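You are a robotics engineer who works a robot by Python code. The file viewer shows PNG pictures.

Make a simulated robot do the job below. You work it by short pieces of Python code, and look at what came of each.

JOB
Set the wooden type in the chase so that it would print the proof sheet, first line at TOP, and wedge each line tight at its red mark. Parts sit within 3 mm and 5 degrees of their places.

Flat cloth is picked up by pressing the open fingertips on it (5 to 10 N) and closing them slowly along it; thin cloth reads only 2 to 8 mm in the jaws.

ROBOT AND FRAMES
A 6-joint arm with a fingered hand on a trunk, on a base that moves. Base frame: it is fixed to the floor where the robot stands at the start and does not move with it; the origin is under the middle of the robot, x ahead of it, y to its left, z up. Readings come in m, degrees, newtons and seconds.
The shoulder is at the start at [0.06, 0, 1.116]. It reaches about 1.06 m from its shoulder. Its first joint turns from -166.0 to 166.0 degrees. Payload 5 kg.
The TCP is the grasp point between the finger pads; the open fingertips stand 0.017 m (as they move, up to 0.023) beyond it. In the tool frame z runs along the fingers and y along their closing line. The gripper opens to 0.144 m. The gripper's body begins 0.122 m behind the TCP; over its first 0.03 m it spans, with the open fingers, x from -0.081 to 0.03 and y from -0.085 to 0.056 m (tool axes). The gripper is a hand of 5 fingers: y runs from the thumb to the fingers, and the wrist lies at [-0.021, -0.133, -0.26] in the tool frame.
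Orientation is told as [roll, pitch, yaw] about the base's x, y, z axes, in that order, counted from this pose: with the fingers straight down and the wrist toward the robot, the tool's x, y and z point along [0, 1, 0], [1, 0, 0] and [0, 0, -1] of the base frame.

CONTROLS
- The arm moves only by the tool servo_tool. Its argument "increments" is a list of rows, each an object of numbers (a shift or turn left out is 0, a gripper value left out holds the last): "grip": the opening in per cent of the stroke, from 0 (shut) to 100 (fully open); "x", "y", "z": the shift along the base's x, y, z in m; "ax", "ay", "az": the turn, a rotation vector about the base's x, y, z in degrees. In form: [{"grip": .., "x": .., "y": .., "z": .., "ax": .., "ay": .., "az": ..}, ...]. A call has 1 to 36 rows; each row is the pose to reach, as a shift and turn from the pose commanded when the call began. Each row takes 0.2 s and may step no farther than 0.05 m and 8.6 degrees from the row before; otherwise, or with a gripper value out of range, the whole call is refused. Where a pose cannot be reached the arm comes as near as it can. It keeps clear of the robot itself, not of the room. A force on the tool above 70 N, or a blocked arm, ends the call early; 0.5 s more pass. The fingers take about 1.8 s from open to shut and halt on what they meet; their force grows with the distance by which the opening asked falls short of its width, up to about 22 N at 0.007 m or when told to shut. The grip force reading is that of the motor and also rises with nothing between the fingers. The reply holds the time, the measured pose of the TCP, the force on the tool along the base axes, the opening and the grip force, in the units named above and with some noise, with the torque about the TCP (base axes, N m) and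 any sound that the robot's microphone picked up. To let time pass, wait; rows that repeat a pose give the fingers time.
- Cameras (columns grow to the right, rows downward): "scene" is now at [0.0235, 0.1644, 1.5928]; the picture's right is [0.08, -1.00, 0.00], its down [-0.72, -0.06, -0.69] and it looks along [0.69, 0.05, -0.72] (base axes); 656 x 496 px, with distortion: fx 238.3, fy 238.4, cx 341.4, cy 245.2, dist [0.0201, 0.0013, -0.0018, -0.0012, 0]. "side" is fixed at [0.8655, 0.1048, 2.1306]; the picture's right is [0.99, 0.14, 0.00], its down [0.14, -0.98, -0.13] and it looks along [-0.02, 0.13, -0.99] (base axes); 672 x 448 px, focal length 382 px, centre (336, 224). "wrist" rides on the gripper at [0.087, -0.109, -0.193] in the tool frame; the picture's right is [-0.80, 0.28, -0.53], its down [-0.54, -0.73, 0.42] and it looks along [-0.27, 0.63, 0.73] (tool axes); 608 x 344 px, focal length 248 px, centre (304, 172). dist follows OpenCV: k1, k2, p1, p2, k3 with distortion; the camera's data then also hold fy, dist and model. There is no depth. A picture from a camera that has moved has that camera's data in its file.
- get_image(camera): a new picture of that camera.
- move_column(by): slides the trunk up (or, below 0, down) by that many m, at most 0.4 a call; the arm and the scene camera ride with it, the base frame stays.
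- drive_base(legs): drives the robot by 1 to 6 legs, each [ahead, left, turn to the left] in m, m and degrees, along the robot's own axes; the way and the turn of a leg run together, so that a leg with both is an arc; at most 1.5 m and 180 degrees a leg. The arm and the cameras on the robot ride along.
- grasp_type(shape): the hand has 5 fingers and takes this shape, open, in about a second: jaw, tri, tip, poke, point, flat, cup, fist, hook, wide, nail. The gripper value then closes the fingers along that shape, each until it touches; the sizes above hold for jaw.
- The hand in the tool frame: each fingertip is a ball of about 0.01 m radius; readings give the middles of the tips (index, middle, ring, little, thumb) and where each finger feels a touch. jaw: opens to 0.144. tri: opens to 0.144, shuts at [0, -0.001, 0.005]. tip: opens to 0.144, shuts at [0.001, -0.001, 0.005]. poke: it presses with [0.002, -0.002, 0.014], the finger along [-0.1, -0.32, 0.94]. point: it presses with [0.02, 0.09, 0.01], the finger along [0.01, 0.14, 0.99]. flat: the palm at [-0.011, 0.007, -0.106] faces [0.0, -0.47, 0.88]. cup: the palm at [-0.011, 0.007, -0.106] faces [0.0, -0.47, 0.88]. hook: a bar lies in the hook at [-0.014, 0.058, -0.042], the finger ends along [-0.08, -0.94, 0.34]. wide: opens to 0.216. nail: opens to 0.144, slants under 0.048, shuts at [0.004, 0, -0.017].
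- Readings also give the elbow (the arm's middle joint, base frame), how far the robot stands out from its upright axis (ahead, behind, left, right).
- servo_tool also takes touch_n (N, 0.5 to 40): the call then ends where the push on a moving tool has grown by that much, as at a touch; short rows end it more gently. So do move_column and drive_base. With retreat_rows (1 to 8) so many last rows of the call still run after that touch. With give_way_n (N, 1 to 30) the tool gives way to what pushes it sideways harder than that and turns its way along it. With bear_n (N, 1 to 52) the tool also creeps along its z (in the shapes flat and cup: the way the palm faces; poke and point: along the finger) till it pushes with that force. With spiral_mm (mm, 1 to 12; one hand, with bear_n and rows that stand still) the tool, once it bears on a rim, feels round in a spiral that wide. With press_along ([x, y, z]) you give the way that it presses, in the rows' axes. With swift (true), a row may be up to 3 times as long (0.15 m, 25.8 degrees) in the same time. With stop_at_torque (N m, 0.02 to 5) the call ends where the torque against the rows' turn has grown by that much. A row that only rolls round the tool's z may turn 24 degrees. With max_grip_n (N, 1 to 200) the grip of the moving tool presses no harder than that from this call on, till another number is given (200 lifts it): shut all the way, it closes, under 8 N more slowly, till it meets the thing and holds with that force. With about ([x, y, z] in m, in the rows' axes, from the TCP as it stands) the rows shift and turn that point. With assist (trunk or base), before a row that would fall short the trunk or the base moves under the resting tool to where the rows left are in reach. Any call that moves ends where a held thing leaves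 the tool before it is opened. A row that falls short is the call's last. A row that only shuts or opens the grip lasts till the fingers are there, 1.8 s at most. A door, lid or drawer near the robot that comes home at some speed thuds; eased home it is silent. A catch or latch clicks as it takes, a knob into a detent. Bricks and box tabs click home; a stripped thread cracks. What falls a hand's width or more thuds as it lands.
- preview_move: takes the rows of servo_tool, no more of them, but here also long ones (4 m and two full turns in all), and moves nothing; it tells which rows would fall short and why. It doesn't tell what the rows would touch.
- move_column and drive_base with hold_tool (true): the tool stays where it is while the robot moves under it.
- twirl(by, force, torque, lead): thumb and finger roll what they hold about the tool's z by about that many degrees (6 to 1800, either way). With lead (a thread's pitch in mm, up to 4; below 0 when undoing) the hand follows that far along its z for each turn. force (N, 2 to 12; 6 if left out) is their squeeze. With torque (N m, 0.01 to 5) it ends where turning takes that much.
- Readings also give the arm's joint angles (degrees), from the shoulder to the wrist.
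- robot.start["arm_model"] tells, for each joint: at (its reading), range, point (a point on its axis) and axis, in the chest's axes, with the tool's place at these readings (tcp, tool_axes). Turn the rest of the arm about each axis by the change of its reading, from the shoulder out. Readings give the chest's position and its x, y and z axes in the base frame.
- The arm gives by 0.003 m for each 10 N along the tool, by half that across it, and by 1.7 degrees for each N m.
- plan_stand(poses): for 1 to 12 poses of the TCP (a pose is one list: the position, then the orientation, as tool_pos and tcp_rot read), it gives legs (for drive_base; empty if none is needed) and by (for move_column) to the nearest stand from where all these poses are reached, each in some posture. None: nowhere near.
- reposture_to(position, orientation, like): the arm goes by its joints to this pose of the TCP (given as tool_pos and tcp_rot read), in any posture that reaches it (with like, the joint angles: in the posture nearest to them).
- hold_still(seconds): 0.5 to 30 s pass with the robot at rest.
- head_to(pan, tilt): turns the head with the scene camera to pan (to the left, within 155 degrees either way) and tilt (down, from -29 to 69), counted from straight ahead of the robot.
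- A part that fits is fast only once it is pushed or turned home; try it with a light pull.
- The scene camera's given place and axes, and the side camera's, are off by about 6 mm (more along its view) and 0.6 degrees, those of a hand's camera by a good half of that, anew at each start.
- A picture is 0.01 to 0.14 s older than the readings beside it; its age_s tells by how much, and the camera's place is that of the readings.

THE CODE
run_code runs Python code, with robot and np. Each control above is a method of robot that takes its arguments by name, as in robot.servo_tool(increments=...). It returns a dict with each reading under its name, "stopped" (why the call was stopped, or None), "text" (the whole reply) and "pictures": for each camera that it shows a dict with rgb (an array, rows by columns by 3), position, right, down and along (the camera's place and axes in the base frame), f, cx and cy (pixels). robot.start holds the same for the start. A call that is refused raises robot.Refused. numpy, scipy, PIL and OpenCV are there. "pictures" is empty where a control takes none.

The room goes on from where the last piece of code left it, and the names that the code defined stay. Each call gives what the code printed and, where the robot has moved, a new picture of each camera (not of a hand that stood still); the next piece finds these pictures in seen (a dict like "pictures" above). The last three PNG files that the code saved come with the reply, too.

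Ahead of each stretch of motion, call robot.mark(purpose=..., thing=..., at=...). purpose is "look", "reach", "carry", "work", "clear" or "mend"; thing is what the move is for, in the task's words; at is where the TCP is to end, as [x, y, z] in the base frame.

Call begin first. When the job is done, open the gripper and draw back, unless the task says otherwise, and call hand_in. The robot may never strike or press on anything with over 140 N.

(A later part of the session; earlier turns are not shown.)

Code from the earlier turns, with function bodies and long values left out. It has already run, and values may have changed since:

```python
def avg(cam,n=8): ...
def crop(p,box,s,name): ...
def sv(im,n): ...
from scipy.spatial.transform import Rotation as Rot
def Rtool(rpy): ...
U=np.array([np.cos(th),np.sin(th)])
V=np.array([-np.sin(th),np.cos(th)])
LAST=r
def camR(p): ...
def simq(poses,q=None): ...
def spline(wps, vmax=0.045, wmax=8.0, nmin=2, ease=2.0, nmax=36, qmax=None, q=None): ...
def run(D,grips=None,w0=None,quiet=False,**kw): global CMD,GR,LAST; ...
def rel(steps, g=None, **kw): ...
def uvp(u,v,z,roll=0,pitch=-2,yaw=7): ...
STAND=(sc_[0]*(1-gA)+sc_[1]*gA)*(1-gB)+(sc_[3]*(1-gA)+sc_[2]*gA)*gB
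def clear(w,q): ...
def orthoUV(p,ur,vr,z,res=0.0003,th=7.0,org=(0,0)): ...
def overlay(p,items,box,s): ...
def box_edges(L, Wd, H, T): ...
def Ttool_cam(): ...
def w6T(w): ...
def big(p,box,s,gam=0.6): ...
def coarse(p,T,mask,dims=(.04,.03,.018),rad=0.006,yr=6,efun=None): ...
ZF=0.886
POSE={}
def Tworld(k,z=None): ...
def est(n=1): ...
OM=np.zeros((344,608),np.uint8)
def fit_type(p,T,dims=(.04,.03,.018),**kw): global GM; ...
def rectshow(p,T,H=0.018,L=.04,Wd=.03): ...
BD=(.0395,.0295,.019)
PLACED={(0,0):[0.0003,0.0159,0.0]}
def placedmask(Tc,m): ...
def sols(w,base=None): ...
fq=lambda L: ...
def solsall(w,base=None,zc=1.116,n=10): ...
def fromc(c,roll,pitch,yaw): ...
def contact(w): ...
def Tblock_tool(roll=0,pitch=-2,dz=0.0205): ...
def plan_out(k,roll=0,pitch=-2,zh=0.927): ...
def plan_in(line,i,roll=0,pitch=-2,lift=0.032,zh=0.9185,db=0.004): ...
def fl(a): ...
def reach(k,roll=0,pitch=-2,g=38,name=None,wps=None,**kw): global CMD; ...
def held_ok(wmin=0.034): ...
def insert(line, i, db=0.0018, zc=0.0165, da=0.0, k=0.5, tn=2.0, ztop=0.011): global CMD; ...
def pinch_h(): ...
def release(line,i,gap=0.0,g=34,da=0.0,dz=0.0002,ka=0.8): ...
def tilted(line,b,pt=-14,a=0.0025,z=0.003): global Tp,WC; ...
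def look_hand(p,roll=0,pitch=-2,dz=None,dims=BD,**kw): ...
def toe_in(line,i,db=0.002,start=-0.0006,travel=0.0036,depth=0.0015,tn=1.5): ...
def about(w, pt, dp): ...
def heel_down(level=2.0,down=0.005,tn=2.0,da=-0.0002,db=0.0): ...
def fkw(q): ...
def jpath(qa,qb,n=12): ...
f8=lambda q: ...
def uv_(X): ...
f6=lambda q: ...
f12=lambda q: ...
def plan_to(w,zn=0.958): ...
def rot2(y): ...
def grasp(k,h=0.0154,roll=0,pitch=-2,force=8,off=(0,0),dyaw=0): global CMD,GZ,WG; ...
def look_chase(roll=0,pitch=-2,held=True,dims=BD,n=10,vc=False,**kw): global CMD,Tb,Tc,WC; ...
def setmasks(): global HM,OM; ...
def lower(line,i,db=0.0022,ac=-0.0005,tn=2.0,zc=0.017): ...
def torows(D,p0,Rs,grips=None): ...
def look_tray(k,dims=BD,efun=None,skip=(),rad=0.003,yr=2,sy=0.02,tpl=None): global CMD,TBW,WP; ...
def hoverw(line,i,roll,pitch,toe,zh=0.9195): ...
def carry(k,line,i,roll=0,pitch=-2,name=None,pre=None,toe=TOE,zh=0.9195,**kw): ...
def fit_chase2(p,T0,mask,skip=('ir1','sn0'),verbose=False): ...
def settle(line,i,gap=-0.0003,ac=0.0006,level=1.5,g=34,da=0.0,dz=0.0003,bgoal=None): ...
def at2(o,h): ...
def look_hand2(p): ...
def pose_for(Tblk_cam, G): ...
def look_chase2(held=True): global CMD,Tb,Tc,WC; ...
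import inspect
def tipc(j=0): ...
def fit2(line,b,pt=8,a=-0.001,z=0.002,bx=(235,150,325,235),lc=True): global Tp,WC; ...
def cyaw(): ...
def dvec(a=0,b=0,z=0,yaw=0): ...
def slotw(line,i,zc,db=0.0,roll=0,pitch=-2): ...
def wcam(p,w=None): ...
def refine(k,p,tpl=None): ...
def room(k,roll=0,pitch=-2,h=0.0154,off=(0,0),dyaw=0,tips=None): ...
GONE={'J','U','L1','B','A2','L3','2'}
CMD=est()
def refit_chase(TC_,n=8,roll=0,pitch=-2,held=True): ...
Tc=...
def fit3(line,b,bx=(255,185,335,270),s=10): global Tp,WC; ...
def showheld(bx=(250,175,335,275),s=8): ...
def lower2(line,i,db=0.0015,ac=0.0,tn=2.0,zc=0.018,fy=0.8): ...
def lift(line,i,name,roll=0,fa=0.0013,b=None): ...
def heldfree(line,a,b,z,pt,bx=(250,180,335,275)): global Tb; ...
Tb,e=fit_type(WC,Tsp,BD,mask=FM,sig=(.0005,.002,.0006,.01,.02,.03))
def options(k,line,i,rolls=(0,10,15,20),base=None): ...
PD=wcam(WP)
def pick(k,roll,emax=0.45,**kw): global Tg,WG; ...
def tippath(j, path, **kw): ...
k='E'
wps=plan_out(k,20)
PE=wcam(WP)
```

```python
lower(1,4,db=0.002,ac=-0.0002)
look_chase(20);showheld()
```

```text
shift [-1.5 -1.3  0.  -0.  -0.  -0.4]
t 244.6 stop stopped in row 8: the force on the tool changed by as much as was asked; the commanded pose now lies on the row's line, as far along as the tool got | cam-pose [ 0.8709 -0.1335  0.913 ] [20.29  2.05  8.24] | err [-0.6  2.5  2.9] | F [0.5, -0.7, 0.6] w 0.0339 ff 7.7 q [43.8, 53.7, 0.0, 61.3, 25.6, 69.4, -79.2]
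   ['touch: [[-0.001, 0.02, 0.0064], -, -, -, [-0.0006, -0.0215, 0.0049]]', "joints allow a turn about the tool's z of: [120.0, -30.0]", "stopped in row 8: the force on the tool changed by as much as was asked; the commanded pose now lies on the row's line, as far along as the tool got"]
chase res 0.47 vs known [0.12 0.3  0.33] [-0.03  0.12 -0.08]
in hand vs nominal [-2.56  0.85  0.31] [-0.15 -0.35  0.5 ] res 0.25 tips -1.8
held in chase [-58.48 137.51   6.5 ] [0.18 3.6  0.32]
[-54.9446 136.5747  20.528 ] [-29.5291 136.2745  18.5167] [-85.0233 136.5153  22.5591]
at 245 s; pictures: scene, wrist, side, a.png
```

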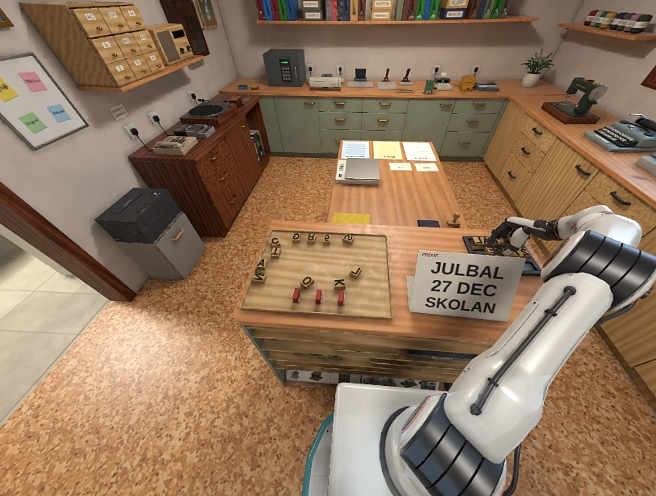

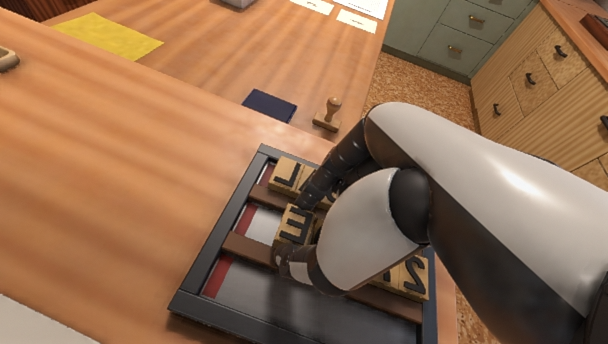

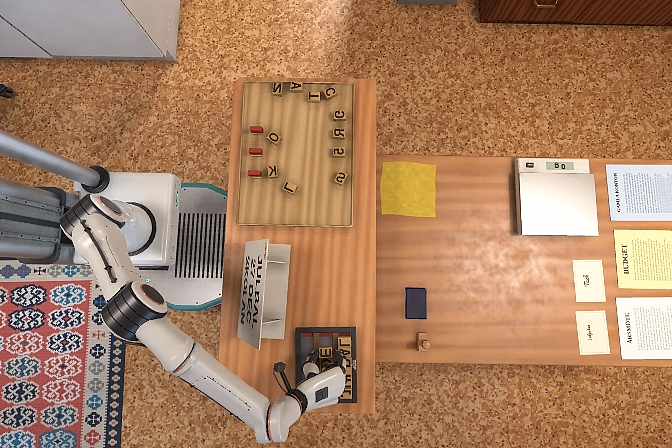

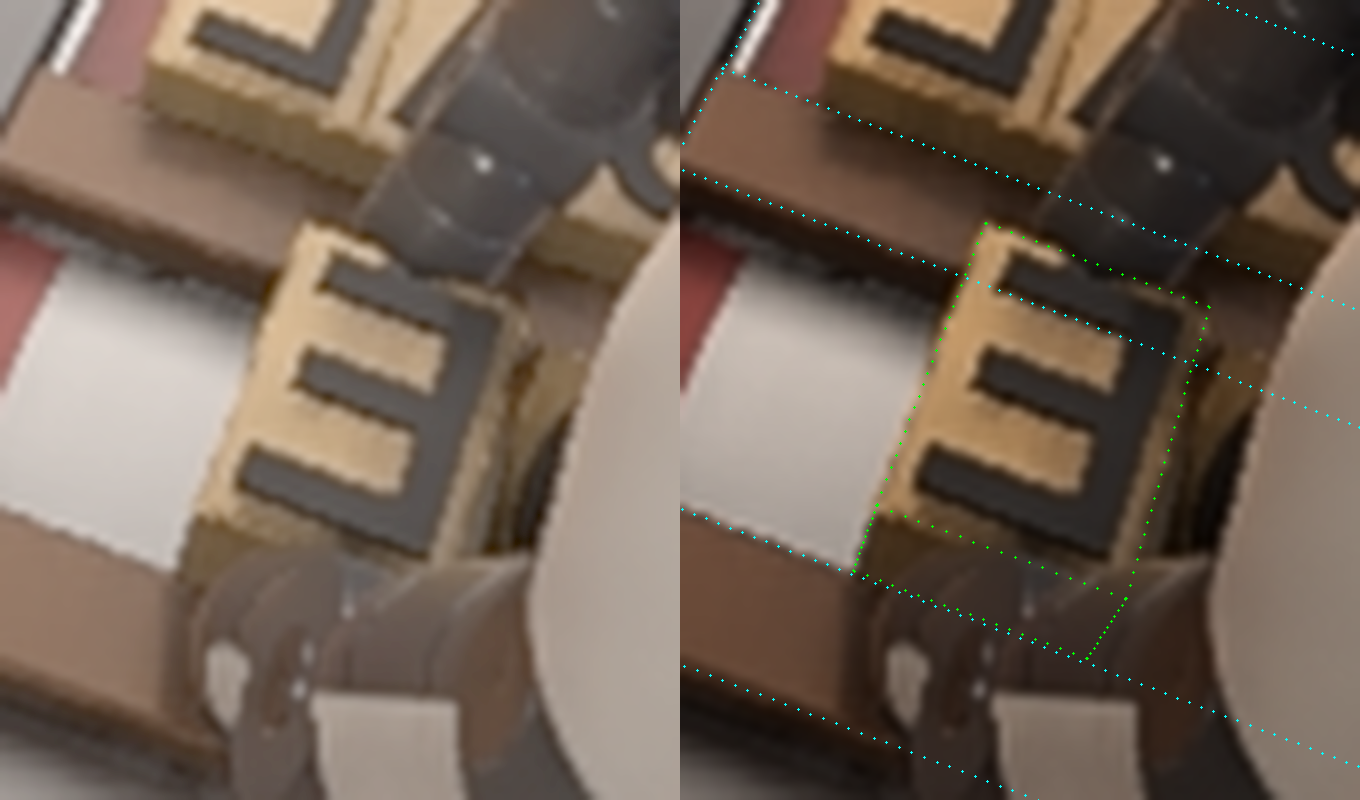

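```python
def settle2(line,i,name,roll,gap=0.0001,ac=0.0006,level=2.0,dz=0.0003,bgoal=None,da=-0.0033):
    cur=(np.linalg.inv(Tc)@Tb)[:3,3];b0=bgoal or (PLACED[line,i-1][1]+0.03 if i else 0.015)+gap
    s_=min(0,b0-cur[1]);a=float(np.clip(ac-(cur[0]+0.058*line),-0.0005,0.002));print('   slide %.1f, across %.1f'%(s_*1e3,a*1e3))
    Tw=w6T(CMD)@np.linalg.inv(Ttool_cam())@Tb;pt=(Tw@np.r_[.028,0,0,1])[:3]
    st=((0,1,.5),(1,1,1)) if s_>-0.0045 else ((0,1,.3),(.5,1,.7),(1,1,1))
    D=[about(CMD,pt,-level*l)+dvec(a*fa,s_*fb,dz) for l,fa,fb in st]
    D.append(D[-1]);n=len(D);D.append(D[-1])
    run(np.array(D),[0]*n+[29.5])
    print('   tips',LAST['fingertips'][0],LAST['fingertips'][4])
    robot.mark(purpose='clear',thing=name,at=fl(CMD[:3]+[0,0,0.014]))
    rel([dvec(da*.7,0,0.001),dvec(da,0.0005,0.006),dvec(da,0.003,0.015)],[33,33,33])
    b=(PLACED[line,i-1][1]+0.03 if i else 0.015)
    PLACED[line,i]=[-0.058*line,b,0]
    look_chase(roll,held=False);fit3(line,b,bx=(250,190,335,280),s=9)
settle2(1,4,'type E',20)
```

```text
slide -2.6, across 1.1
t 246.4 stop None | cam-pose [ 0.8705 -0.1376  0.9118] [19.83  0.2   8.3 ] | err [-1.2 -0.9 -0.7] | F [-2.1, -0.8, 1.7] w 0.0432 ff 0.0 q [44.4, 53.1, 0.0, 63.0, 28.3, 68.0, -81.8]
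   ['mean force: [-0.47, -0.13, 0.41]', 'touch: [[-0.0022, 0.0388, 0.0079], -, -, -, -]', "joints allow a turn about the tool's z of: [120.0, -30.0]"]
   tips [0.0001, 0.029, 0.0041] [0.0002, -0.0354, 0.0041]
t 247.5 stop None | cam-pose [ 0.8671 -0.1339  0.926 ] [19.89  0.1   8.33] | err [-0.9  0.4 -1.5] | F [-0.8, 0.0, 0.5] w 0.0501 ff 0.0 q [44.3, 51.2, 0.0, 64.3, 27.9, 68.4, -81.4]
   ["joints allow a turn about the tool's z of: [120.0, -30.0]"]
chase res 0.41 vs known [-1.09  0.16  0.  ] [-0.01  0.16  0.07]
(array([-60.35, 134.73,  -1.07]), array([-0.  ,  0.86, -0.27])) 0.13
(array([-57.91, 134.66,   3.29]), array([  0.04, -11.82,  -0.65])) 0.12
(array([-61.58, 134.7 ,   3.93]), array([-0.12, 13.63, -0.4 ])) 0.15
at 247 s; pictures: scene, wrist, side, a.png
```

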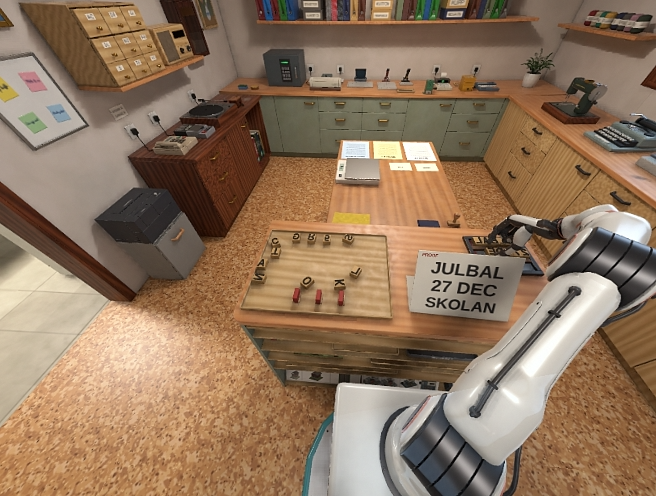

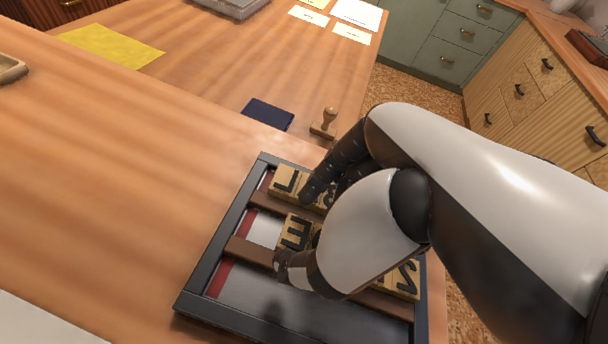

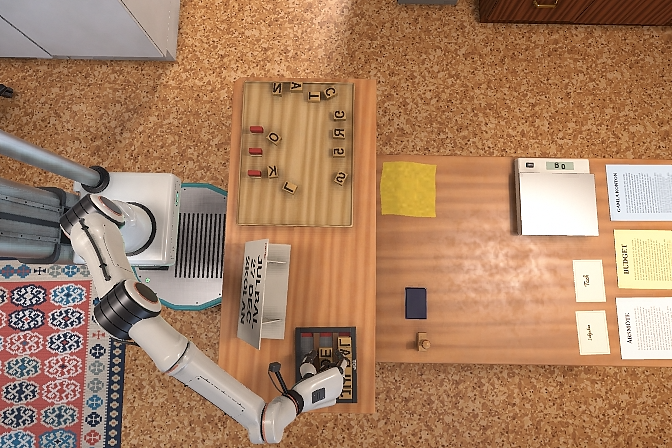

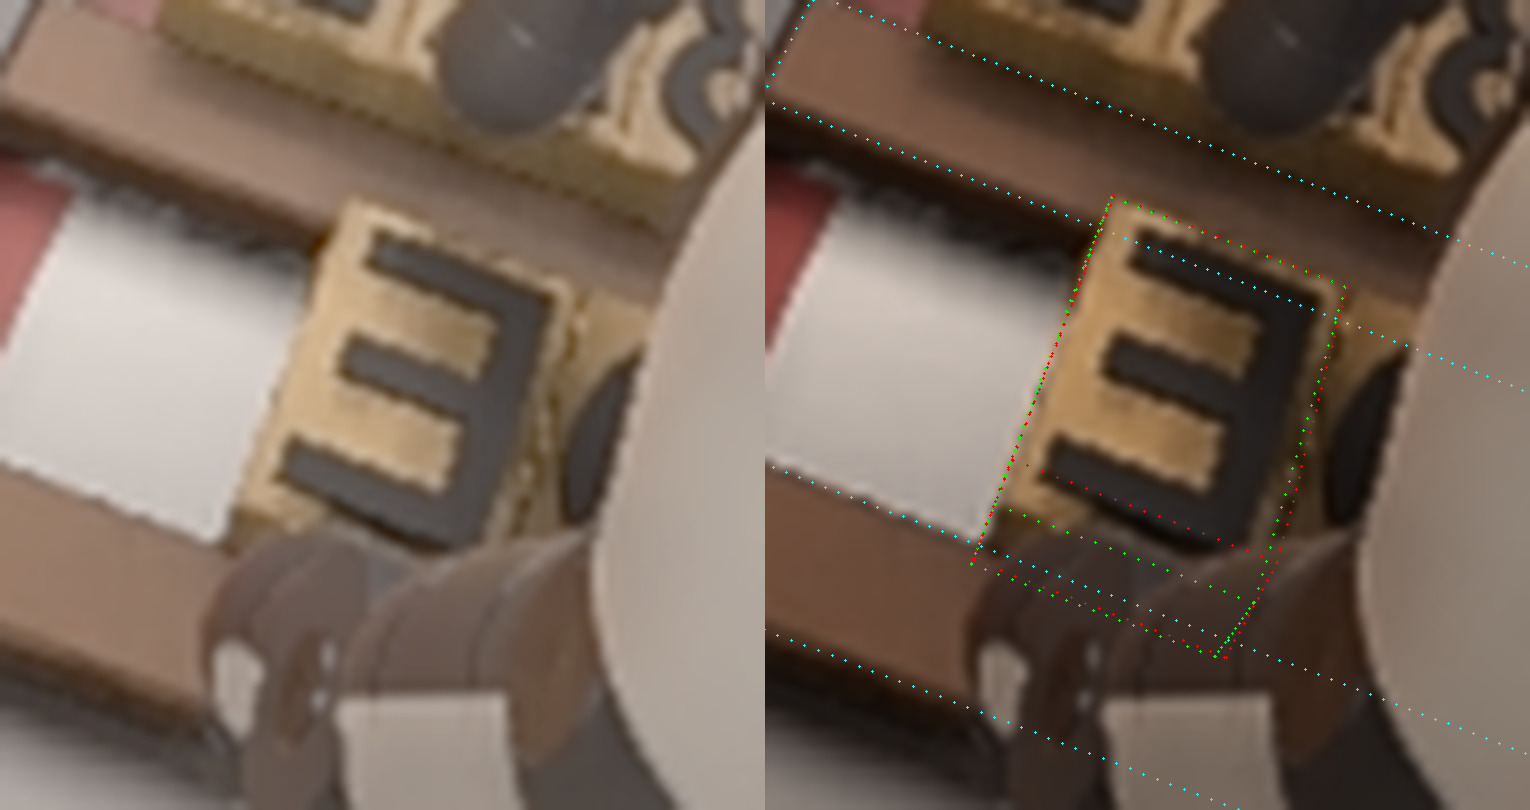

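```python
PLACED[1,4]=[-0.058,0.1347,0]
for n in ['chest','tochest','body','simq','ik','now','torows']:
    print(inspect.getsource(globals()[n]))
print(LAST['text'])
print(STAND.shape,STAND.min(0),STAND.max(0))
print(POSE['C'],POSE['T'],POSE['A1'],POSE['N'])
im,us,vs=orthoUV(PD,(0.62,0.93),(0.52,0.70),ZF+0.019,0.0003);sv(im,'a.png')
im,us,vs=orthoUV(PE,(0.62,0.93),(0.52,0.70),ZF+0.019,0.0003);sv(im,'b.png')
```

```text
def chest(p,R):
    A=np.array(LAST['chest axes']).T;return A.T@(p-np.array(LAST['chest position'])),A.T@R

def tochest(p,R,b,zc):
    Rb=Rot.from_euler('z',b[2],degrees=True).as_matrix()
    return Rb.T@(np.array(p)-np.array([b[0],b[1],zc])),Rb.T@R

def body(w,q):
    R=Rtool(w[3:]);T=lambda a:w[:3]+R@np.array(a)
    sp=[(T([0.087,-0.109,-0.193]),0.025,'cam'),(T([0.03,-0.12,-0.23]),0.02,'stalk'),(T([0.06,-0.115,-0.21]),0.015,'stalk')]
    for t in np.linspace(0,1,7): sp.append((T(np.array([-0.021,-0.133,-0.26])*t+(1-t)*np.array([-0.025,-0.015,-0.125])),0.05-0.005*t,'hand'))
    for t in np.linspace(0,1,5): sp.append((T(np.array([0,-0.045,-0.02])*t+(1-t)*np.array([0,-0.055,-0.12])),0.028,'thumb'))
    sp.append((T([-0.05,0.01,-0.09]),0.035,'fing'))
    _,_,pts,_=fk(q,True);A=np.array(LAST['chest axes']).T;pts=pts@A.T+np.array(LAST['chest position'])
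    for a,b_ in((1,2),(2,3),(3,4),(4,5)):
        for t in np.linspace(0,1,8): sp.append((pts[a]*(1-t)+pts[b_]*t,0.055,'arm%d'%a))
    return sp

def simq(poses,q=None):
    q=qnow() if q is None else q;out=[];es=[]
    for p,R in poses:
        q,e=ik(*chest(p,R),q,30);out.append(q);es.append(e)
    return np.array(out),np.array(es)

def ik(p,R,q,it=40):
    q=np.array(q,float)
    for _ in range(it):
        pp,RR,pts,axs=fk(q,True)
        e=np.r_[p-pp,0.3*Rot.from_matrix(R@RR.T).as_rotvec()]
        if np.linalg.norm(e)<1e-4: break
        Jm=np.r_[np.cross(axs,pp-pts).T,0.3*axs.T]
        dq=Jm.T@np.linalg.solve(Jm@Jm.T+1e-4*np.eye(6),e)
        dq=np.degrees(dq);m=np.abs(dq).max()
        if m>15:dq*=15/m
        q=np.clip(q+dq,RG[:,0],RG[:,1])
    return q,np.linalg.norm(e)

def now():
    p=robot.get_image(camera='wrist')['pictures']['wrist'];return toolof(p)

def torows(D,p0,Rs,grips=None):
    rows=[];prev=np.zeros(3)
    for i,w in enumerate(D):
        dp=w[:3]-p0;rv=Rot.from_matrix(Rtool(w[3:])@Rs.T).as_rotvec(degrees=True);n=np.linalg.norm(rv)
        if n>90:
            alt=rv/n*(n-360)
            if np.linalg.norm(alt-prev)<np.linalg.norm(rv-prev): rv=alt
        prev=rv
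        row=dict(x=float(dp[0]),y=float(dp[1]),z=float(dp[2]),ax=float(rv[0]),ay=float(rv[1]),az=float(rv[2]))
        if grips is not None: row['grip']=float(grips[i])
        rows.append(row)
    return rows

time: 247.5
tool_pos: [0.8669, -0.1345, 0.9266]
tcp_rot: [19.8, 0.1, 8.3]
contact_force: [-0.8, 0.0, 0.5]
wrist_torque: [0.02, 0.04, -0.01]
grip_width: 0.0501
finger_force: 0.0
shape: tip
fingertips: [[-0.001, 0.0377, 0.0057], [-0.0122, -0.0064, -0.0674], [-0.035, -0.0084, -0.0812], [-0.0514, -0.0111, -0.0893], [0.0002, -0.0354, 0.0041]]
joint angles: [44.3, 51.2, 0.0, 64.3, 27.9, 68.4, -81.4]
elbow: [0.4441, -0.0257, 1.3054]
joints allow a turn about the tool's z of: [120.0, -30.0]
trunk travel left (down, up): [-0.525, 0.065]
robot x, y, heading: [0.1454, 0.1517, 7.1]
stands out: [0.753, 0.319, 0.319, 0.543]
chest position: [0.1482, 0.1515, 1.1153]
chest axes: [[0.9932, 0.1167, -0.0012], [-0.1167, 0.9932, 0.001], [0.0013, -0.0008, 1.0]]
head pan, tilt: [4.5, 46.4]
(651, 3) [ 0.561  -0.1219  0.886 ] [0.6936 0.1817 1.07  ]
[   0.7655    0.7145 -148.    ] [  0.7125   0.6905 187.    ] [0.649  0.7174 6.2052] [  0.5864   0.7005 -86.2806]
at 247 s; pictures: a.png, b.png
```

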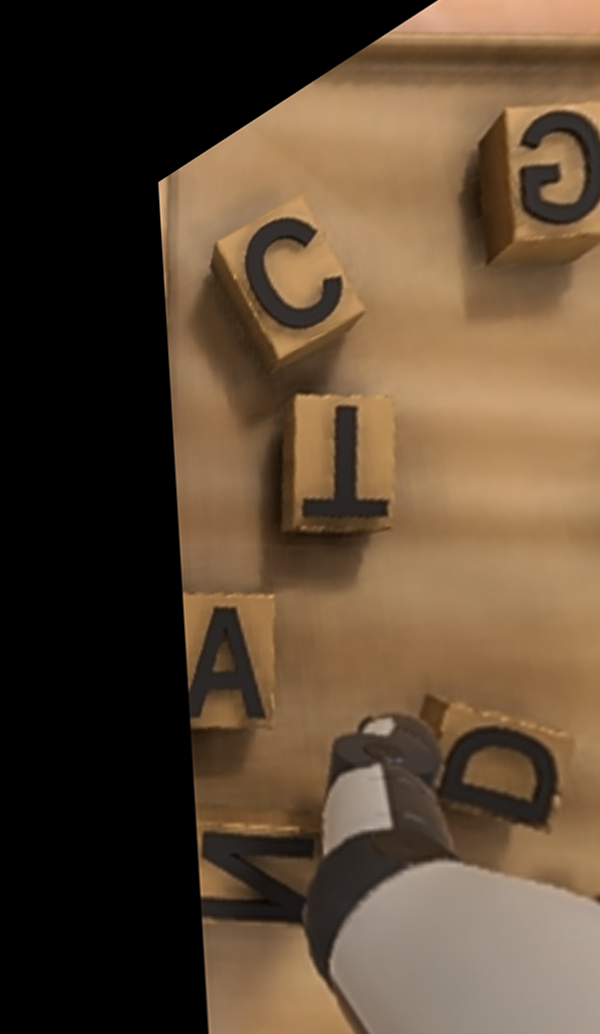

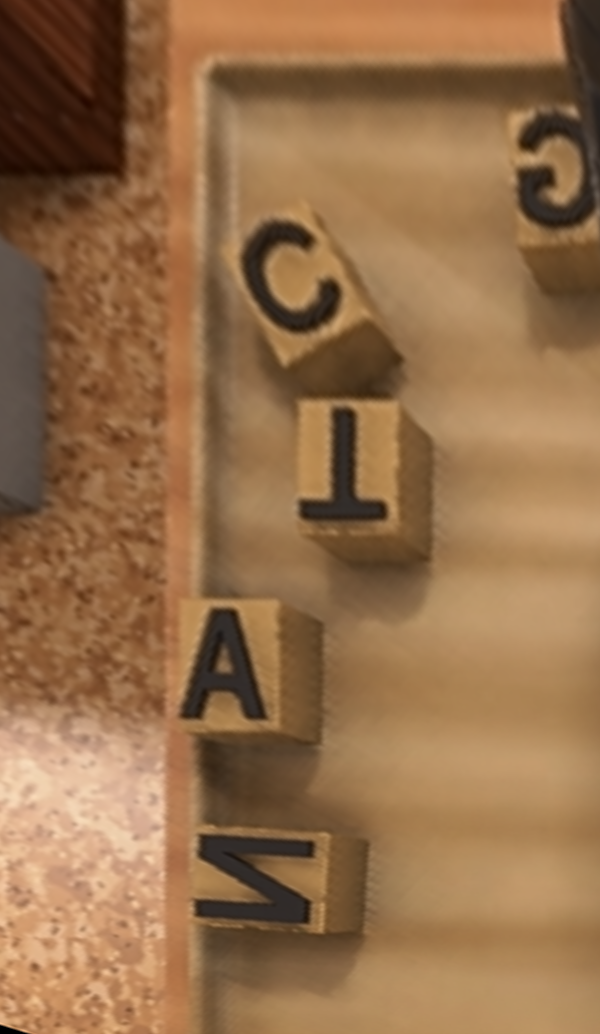

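```python
def fitw(p,k,yaw=None,verbose=False,mask=None):
    Tcam=np.eye(4);Tcam[:3,:3]=camR(p);Tcam[:3,3]=p['position']
    T0=np.linalg.inv(Tcam)@Tworld(k);mask=OM if mask is None else mask
    T=coarse(p,T0,mask,BD,rad=0.004,yr=4)
    T,e=fit_type(p,T,BD,mask=mask,sig=(.003,.003,1e-5,.002,.002,.05),prior=T0,verbose=verbose)
    Tw=Tcam@T;y=Rot.from_matrix(Tw[:3,:3]).as_euler('xyz',degrees=True)[2];y+=360*np.round((POSE[k][2]-y)/360)
    print(k,POSE[k],'->',np.r_[Tw[:2,3],y],round(e,2));return np.r_[Tw[:2,3],y],T
o={}
for k in('C','T'):
    o[k]=[fitw(p_,k) for p_ in(PD,PE)]
sv(np.hstack([rectshow(PD,o[k][0][1],BD[2],BD[0],BD[1]) for k in o]),'a.png')
for vb in(0.45,0.5,0.55,0.6,0.65,0.7):
    b=np.r_[0.1635*U+vb*V,6.7]
    for r_ in(0,10,15,20):
        print(vb,r_,[[np.round(q) for q in sols(fromc(np.r_[POSE['C'][:2],z],r_,-2,-148),b)] for z in(0.901,0.96)])
```

```text
C [   0.7655    0.7145 -148.    ] -> [   0.7658    0.7118 -143.9573] 0.21
C [   0.7655    0.7145 -148.    ] -> [   0.7644    0.7104 -144.0187] 0.19
T [  0.7125   0.6905 187.    ] -> [  0.7124   0.6891 186.6163] 0.29
T [  0.7125   0.6905 187.    ] -> [  0.7114   0.6874 186.4889] 0.2
0.45 0 [[], []]
0.45 10 [[], []]
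0.45 15 [[], []]
0.45 20 [[], []]
0.5 0 [[], []]
0.5 10 [[], []]
0.5 15 [[array([-20.,  73.,  28., -88., 161., 106.])], []]
0.5 20 [[array([-22.,  72.,  30., -88., 157., 113.])], []]
0.55 0 [[array([-11.,  71.,  29., -83., 163.,  92.])], []]
0.55 10 [[array([-15.,  67.,  37., -76., 148., 112.])], []]
0.55 15 [[array([-17.,  66.,  40., -76., 144., 118.])], [array([-17.,  63.,  37., -89., 158., 104.])]]
0.55 20 [[array([-18.,  66.,  42., -77., 142., 124.])], [array([-18.,  62.,  40., -88., 154., 112.])]]
0.6 0 [[array([ -8.,  67.,  36., -75., 151.,  98.])], []]
0.6 10 [[array([-11.,  63.,  44., -71., 139., 115.])], [array([-11.,  61.,  41., -82., 152., 103.])]]
0.6 15 [[array([-13.,  62.,  47., -72., 136., 122.])], [array([-13.,  59.,  44., -81., 147., 111.])]]
0.6 20 [[array([-14.,  62.,  49., -73., 133., 128.])], [array([-14.,  58.,  47., -81., 143., 118.])]]
0.65 0 [[array([ -4.,  66.,  39., -73., 146.,  99.])], [array([ -4.,  63.,  35., -89., 163.,  82.])]]
0.65 10 [[array([ -7.,  61.,  48., -70., 134., 116.])], [array([ -7.,  58.,  45., -78., 145., 106.])]]
0.65 15 [[array([ -9.,  60.,  51., -70., 130., 123.])], [array([ -9.,  57.,  49., -77., 140., 114.])]]
0.65 20 [[array([-11.,  59.,  54., -71., 128., 129.])], [array([-11.,  55.,  52., -78., 136., 121.])]]
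0.7 0 [[array([ -0.,  65.,  40., -73., 143.,  98.])], [array([ -0.,  63.,  36., -86., 158.,  83.])]]
0.7 10 [[array([ -3.,  60.,  50., -69., 130., 115.])], [array([ -3.,  57.,  47., -77., 140., 106.])]]
0.7 15 [[array([ -5.,  59.,  54., -70., 126., 122.])], [array([ -5.,  55.,  52., -76., 135., 114.])]]
0.7 20 [[array([ -7.,  58.,  57., -71., 123., 129.])], [array([ -7.,  54.,  55., -76., 131., 121.])]]
at 247 s; pictures: a.png
```

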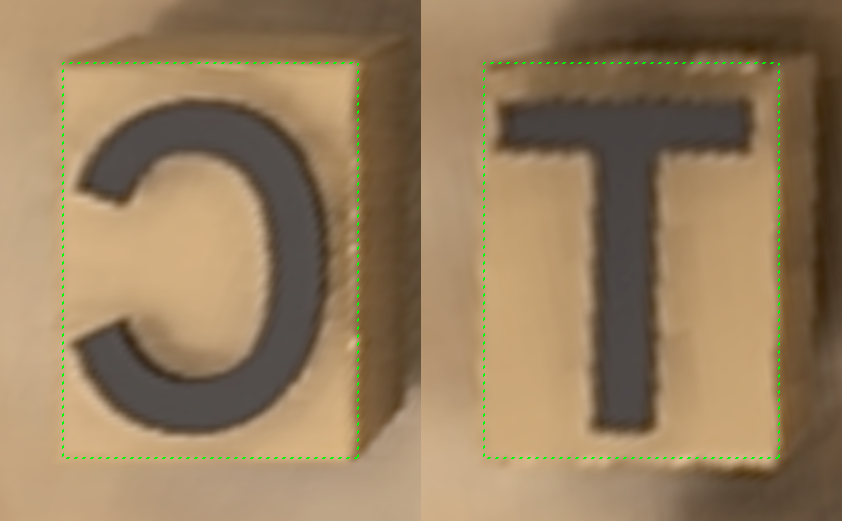

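```python
POSE['C']=np.array([0.7652,0.7113,-144.0]);POSE['T']=np.array([0.712,0.6885,186.5])
DRV=0.49
wC=fromc(np.r_[POSE['C'][:2],0.955],20,-2,-144);w1=wC.copy();w1[:2]-=DRV*V
wps=[CMD+dvec(0,0.01,0.018),uvp(0.875,-0.14,0.965,20,-2,-25),uvp(0.86,0.02,0.965,20,-2,-85),w1]
D=spline([CMD]+wps,0.045,8.0,2,2.0,qmax=14)
Q,E=simq([(w_[:3],Rtool(w_[3:])) for w_ in D]);print(len(D),E.max(),min(clear(w_,q) for w_,q in zip(D,Q)));print(np.round(Q[::2]))
print(robot.preview_move(increments=torows(D,CMD[:3],Rtool(CMD[3:])))['text'])
```

```text
29 6.872101932212002e-05 (np.float64(0.044950623146397535), 'arm4')
[[ 44.  49.  66.  28.  68. -81.]
 [ 40.  39.  81.  37.  52. -70.]
 [ 34.  30.  94.  46.  32. -54.]
 [ 28.  25. 102.  40.  16. -27.]
 [ 25.  24. 105.  21.  10.  -0.]
 [ 23.  23. 107.  -2.   9.  27.]
 [ 21.  22. 108. -27.   9.  55.]
 [ 18.  21. 109. -51.  13.  83.]
 [ 11.  20. 111. -71.  26. 108.]
 [  1.  22. 108. -73.  47. 119.]
 [ -6.  26. 101. -72.  66. 123.]
 [-10.  33.  90. -70.  85. 125.]
 [-13.  41.  78. -70. 103. 126.]
 [-13.  49.  63. -73. 122. 125.]
 [-13.  54.  56. -75. 132. 123.]]
every row is in reach
fingertips at the last pose, as now bent (base frame): [[0.796, 0.202, 0.956], [0.811, 0.258, 1.018], [0.798, 0.281, 1.024], [0.789, 0.298, 1.025], [0.854, 0.245, 0.955]]
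at 247 s; pictures: scene, wrist, side
```

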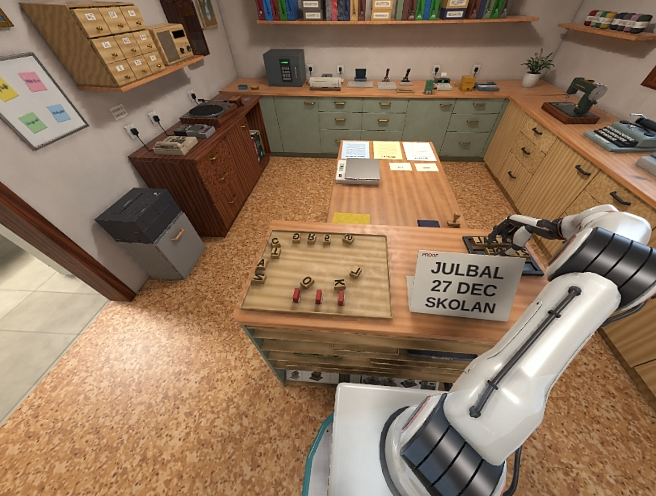

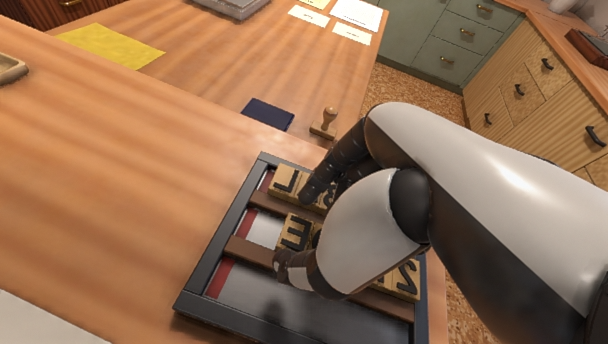

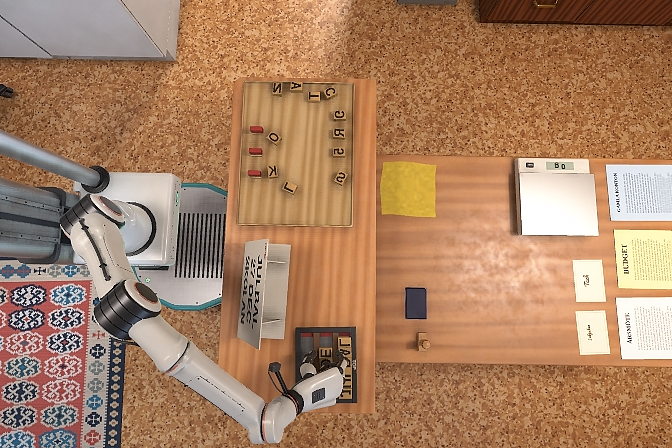

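```python
robot.mark(purpose='reach',thing='type C',at=fl(np.r_[POSE['C'][:2],.906]))
run(D,[33.0]*len(D))
BASE0=LAST['robot x, y, heading'];print(BASE0)
def drive(legs):
    global LAST,CMD
    rr=robot.drive_base(legs=legs);LAST=rr;CMD=est()
    b=rr['robot x, y, heading'];print('t',rr['time'],'stop',rr['stopped'],'base',b,'u,v',np.round([np.array(b[:2])@U,np.array(b[:2])@V],4),'tool',np.round(CMD,4),'F',rr['contact_force'])
    print([l for l in rr['text'].split('\n') if l.split(':')[0] not in('time','tool_pos','tcp_rot','contact_force','wrist_torque','grip_width','finger_force','shape','fingertips','joint angles','elbow')])
    return rr
drive([[-0.002,DRV,0]])
```

```text
t 254.3 stop None | cam-pose [0.8234 0.2242 0.9607] [  20.26   -2.58 -143.86] | err [-0.9 -2.4  1.2] | F [0.2, 0.0, 1.2] w 0.0478 ff 0.1 q [-12.9, 54.0, 0.0, 55.5, -76.0, 132.4, 122.6]
   ["joints allow a turn about the tool's z of: [50.0, -160.0]"]
[0.1453, 0.1517, 7.1]
t 257.2 stop None base [0.0905, 0.6241, 6.2] u,v [0.1659 0.6084] tool [   0.7691    0.691     0.9602   20.2212   -2.5225 -144.166 ] F [-0.4, -0.4, 0.1]
['trunk travel left (down, up): [-0.525, 0.065]', 'robot x, y, heading: [0.0905, 0.6241, 6.2]', 'stands out: [0.82, 0.319, 0.319, 0.319]', 'chest position: [0.0916, 0.623, 1.1149]', 'chest axes: [[0.9937, 0.1123, -0.0017], [-0.1123, 0.9937, -0.0005], [0.0016, 0.0007, 1.0]]', 'head pan, tilt: [4.5, 46.4]']
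at 257 s; pictures: scene, wrist, side
```

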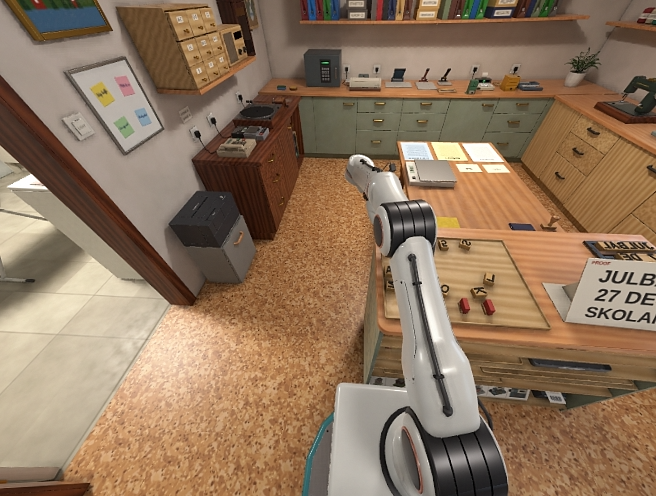

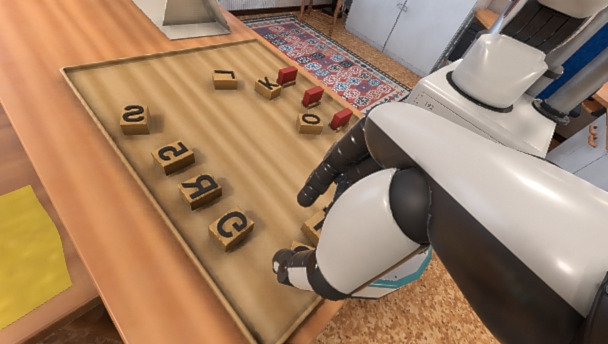

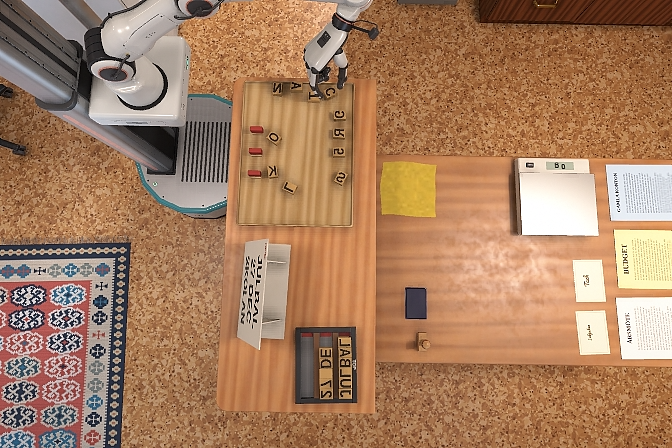

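```python
WP=avg('wrist',10);CMD=est();PCl=wcam(WP)
for k in('S','L2','K','O'): fitw(PCl,k)
wh=fromc(np.r_[POSE['C'][:2]+rot2(-144)@[-0.0015,0.008],0.927],20,-2,-144)
D=spline([CMD,CMD+(wh-CMD)*np.r_[.75,.75,.45,.75,.75,.75],wh],0.02,8.0,2,1.5)
Q,E=simq([(w_[:3],Rtool(w_[3:])) for w_ in D]);print(len(D),E.max(),np.round(Q[-1]))
assert E.max()<0.002
run(D)
look_tray('C',rad=0.005,yr=3)
crop(WP,(230,160,360,300),6,'b.png')
```

```text
S [   0.8402    0.422  -111.    ] -> [   0.8411    0.4232 -109.5589] 0.23
L2 [  0.6795   0.3665 -18.    ] -> [  0.6808   0.3684 -17.0303] 0.26
K [  0.6147   0.4147 106.8561] -> [  0.6171   0.415  106.8102] 0.16
O [  0.6016   0.5285 -28.6208] -> [  0.6038   0.5281 -27.1909] 0.2
4 5.140256416019301e-05 [-14.  57.  54. -73. 130. 126.]
t 259.1 stop None | cam-pose [0.7688 0.7081 0.9323] [  20.01   -1.92 -144.14] | err [-1.7  0.8  0.8] | F [0.3, 0.2, 0.1] w 0.0478 ff 0.1 q [-13.9, 56.7, 0.0, 54.4, -73.1, 129.8, 126.0]
   ["joints allow a turn about the tool's z of: [50.0, -160.0]"]
C seen at [   0.7638    0.714  -143.7701] change [-1.4  2.7  0.2] res 0.25
at 259 s; pictures: scene, wrist, side, a.png, b.png
```

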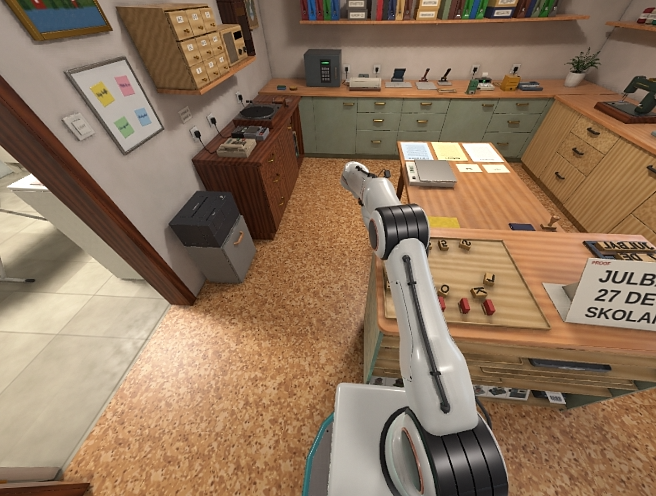

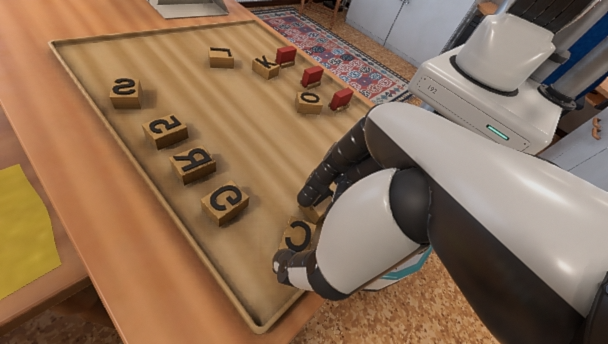

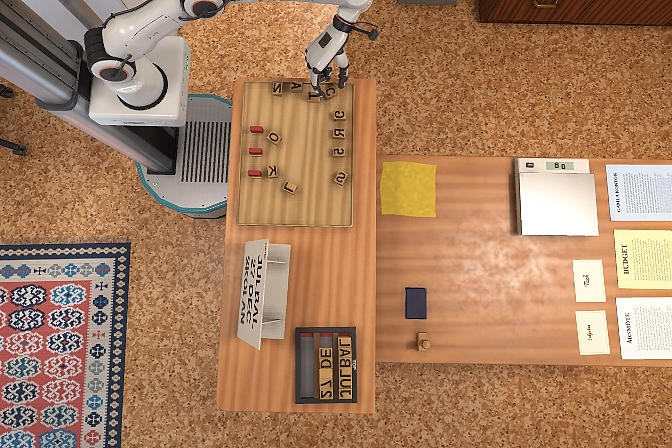

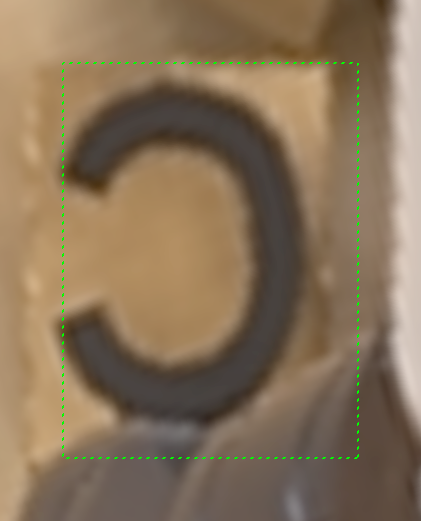

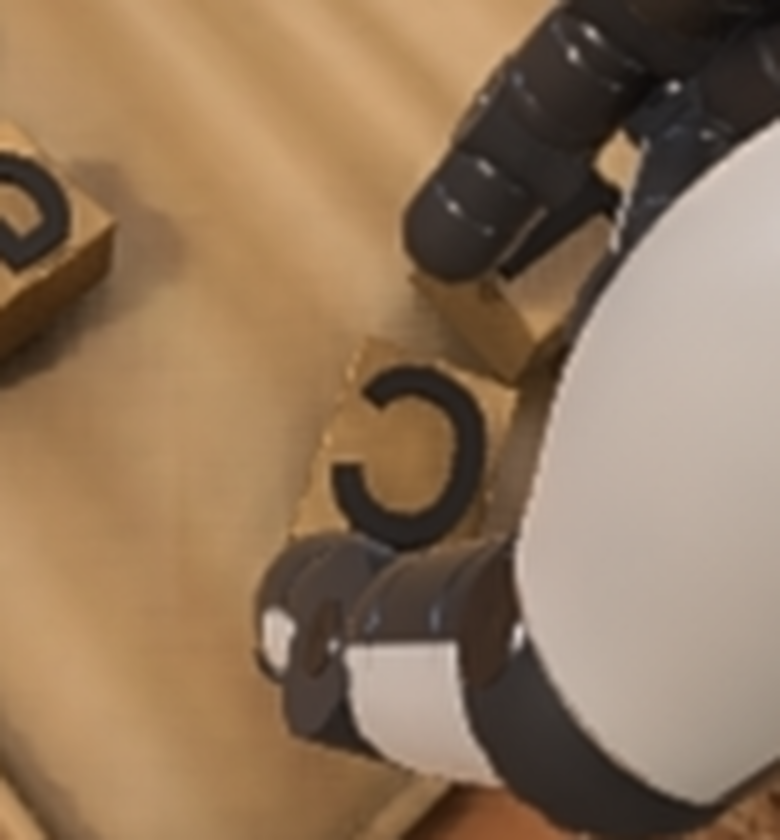

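```python
POSE['C']=np.array([0.7655,0.7115,-143.9]);print(LAST['fingertips'][0],LAST['fingertips'][4],CMD)
iy=LAST['fingertips'][0][1]
for d_,s_ in((11.8,9),(11.5,6),(10.8,3),(10.3,1.5)):
    print(d_,s_);room('C',20,h=0.016,off=((20+d_)/1e3-iy+0.0015,s_/1e3))
```

```text
[-0.0001, 0.0353, 0.0066] [0.0005, -0.0359, 0.0034] [   0.7698    0.7086    0.932    20.0036   -1.9143 -144.1223]
11.8 9
   index centre to blocks [(11.5, 'C'), (13.1, 'T'), (77.6, 'A1')] z 15.5 u,v 0.8236 0.5893
   thumb centre to blocks [(19.8, 'C'), (76.0, 'T'), (134.1, 'A1')] z 16.2 u,v 0.8856 0.6244
11.5 6
   index centre to blocks [(11.2, 'C'), (11.8, 'T'), (75.5, 'A1')] z 15.5 u,v 0.8224 0.5920
   thumb centre to blocks [(20.1, 'C'), (75.4, 'T'), (132.9, 'A1')] z 16.2 u,v 0.8844 0.6272
10.8 3
   index centre to blocks [(10.5, 'C'), (11.0, 'T'), (73.8, 'A1')] z 15.5 u,v 0.8216 0.5950
   thumb centre to blocks [(20.8, 'C'), (75.2, 'T'), (132.0, 'A1')] z 16.2 u,v 0.8836 0.6301
10.3 1.5
   index centre to blocks [(10.0, 'C'), (10.7, 'T'), (73.0, 'A1')] z 15.5 u,v 0.8213 0.5965
   thumb centre to blocks [(21.3, 'C'), (75.3, 'T'), (131.7, 'A1')] z 16.2 u,v 0.8833 0.6317
at 259 s; pictures: none, as the robot has not moved
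```

```python
def gpose(k,roll,d_,s_,h,iy,pitch=-2):
    y=POSE[k][2];return fromc(np.r_[POSE[k][:2]+rot2(y)@[(20+d_)/1e3-iy,s_/1e3],ZF+h],roll,pitch,y)
D=np.array([gpose('C',20,11.8,8,h,iy) for h in(0.037,0.032,0.027,0.0225)]+[gpose('C',20,11.4,6,0.0185,iy),gpose('C',20,10.7,3,0.0165,iy),gpose('C',20,10.5,1.5,0.016,iy)])
rr=run(D,None,touch_n=3)
assert not rr['stopped']
t=D[-1];rr=run(np.array([t]),[0],max_grip_n=8);e_=est();GZ=0.5*(contact(e_)[2]+ZF+0.016)+0.0048;CMD=0.5*(e_+t)
print(np.round((e_-t)*[1e3,1e3,1e3,1,1,1],1));held_ok(0.032)
WG=avg('wrist',10);Tg,e=look_hand(WG,20);GONE.add('C')
sv(np.hstack([big(WG,(245,170,340,290),7),overlay(WG,[(Tg,box_edges(*BD,Tg),(0,255,0))],(245,170,340,290),7)]),'a.png')
```

```text
t 260.8 stop None | cam-pose [0.7703 0.7139 0.907 ] [  20.11   -2.16 -143.82] | err [ 0.6 -0.8  0.5] | F [-0.2, 0.1, -0.2] w 0.0478 ff 0.0 q [-14.4, 58.9, 0.0, 54.3, -71.2, 127.2, 128.7]
   ["joints allow a turn about the tool's z of: [50.0, -170.0]"]
t 262.1 stop None | cam-pose [0.7703 0.7136 0.907 ] [  20.07   -2.16 -143.83] | err [ 0.6 -1.2  0.5] | F [0.4, -0.4, 0.9] w 0.0341 ff 7.7 q [-14.4, 58.9, 0.0, 54.3, -71.2, 127.2, 128.6]
   ['mean force: [0.3, -0.11, 0.08]', 'touch: [[0.0001, 0.0184, 0.0071], -, -, -, [0.0002, -0.0209, 0.0037]]', "joints allow a turn about the tool's z of: [50.0, -170.0]"]
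[ 1.  -1.3  0.6  0.  -0.1  0. ]
   tips [-0.0003, 0.0265, 0.0056] [0.0001, -0.03, 0.0041]
in hand vs nominal [-2.17 -2.35 -0.15] [-0.15 -0.06  0.75] res 0.23 tips -1.6
at 262 s; pictures: scene, wrist, side, a.png
```

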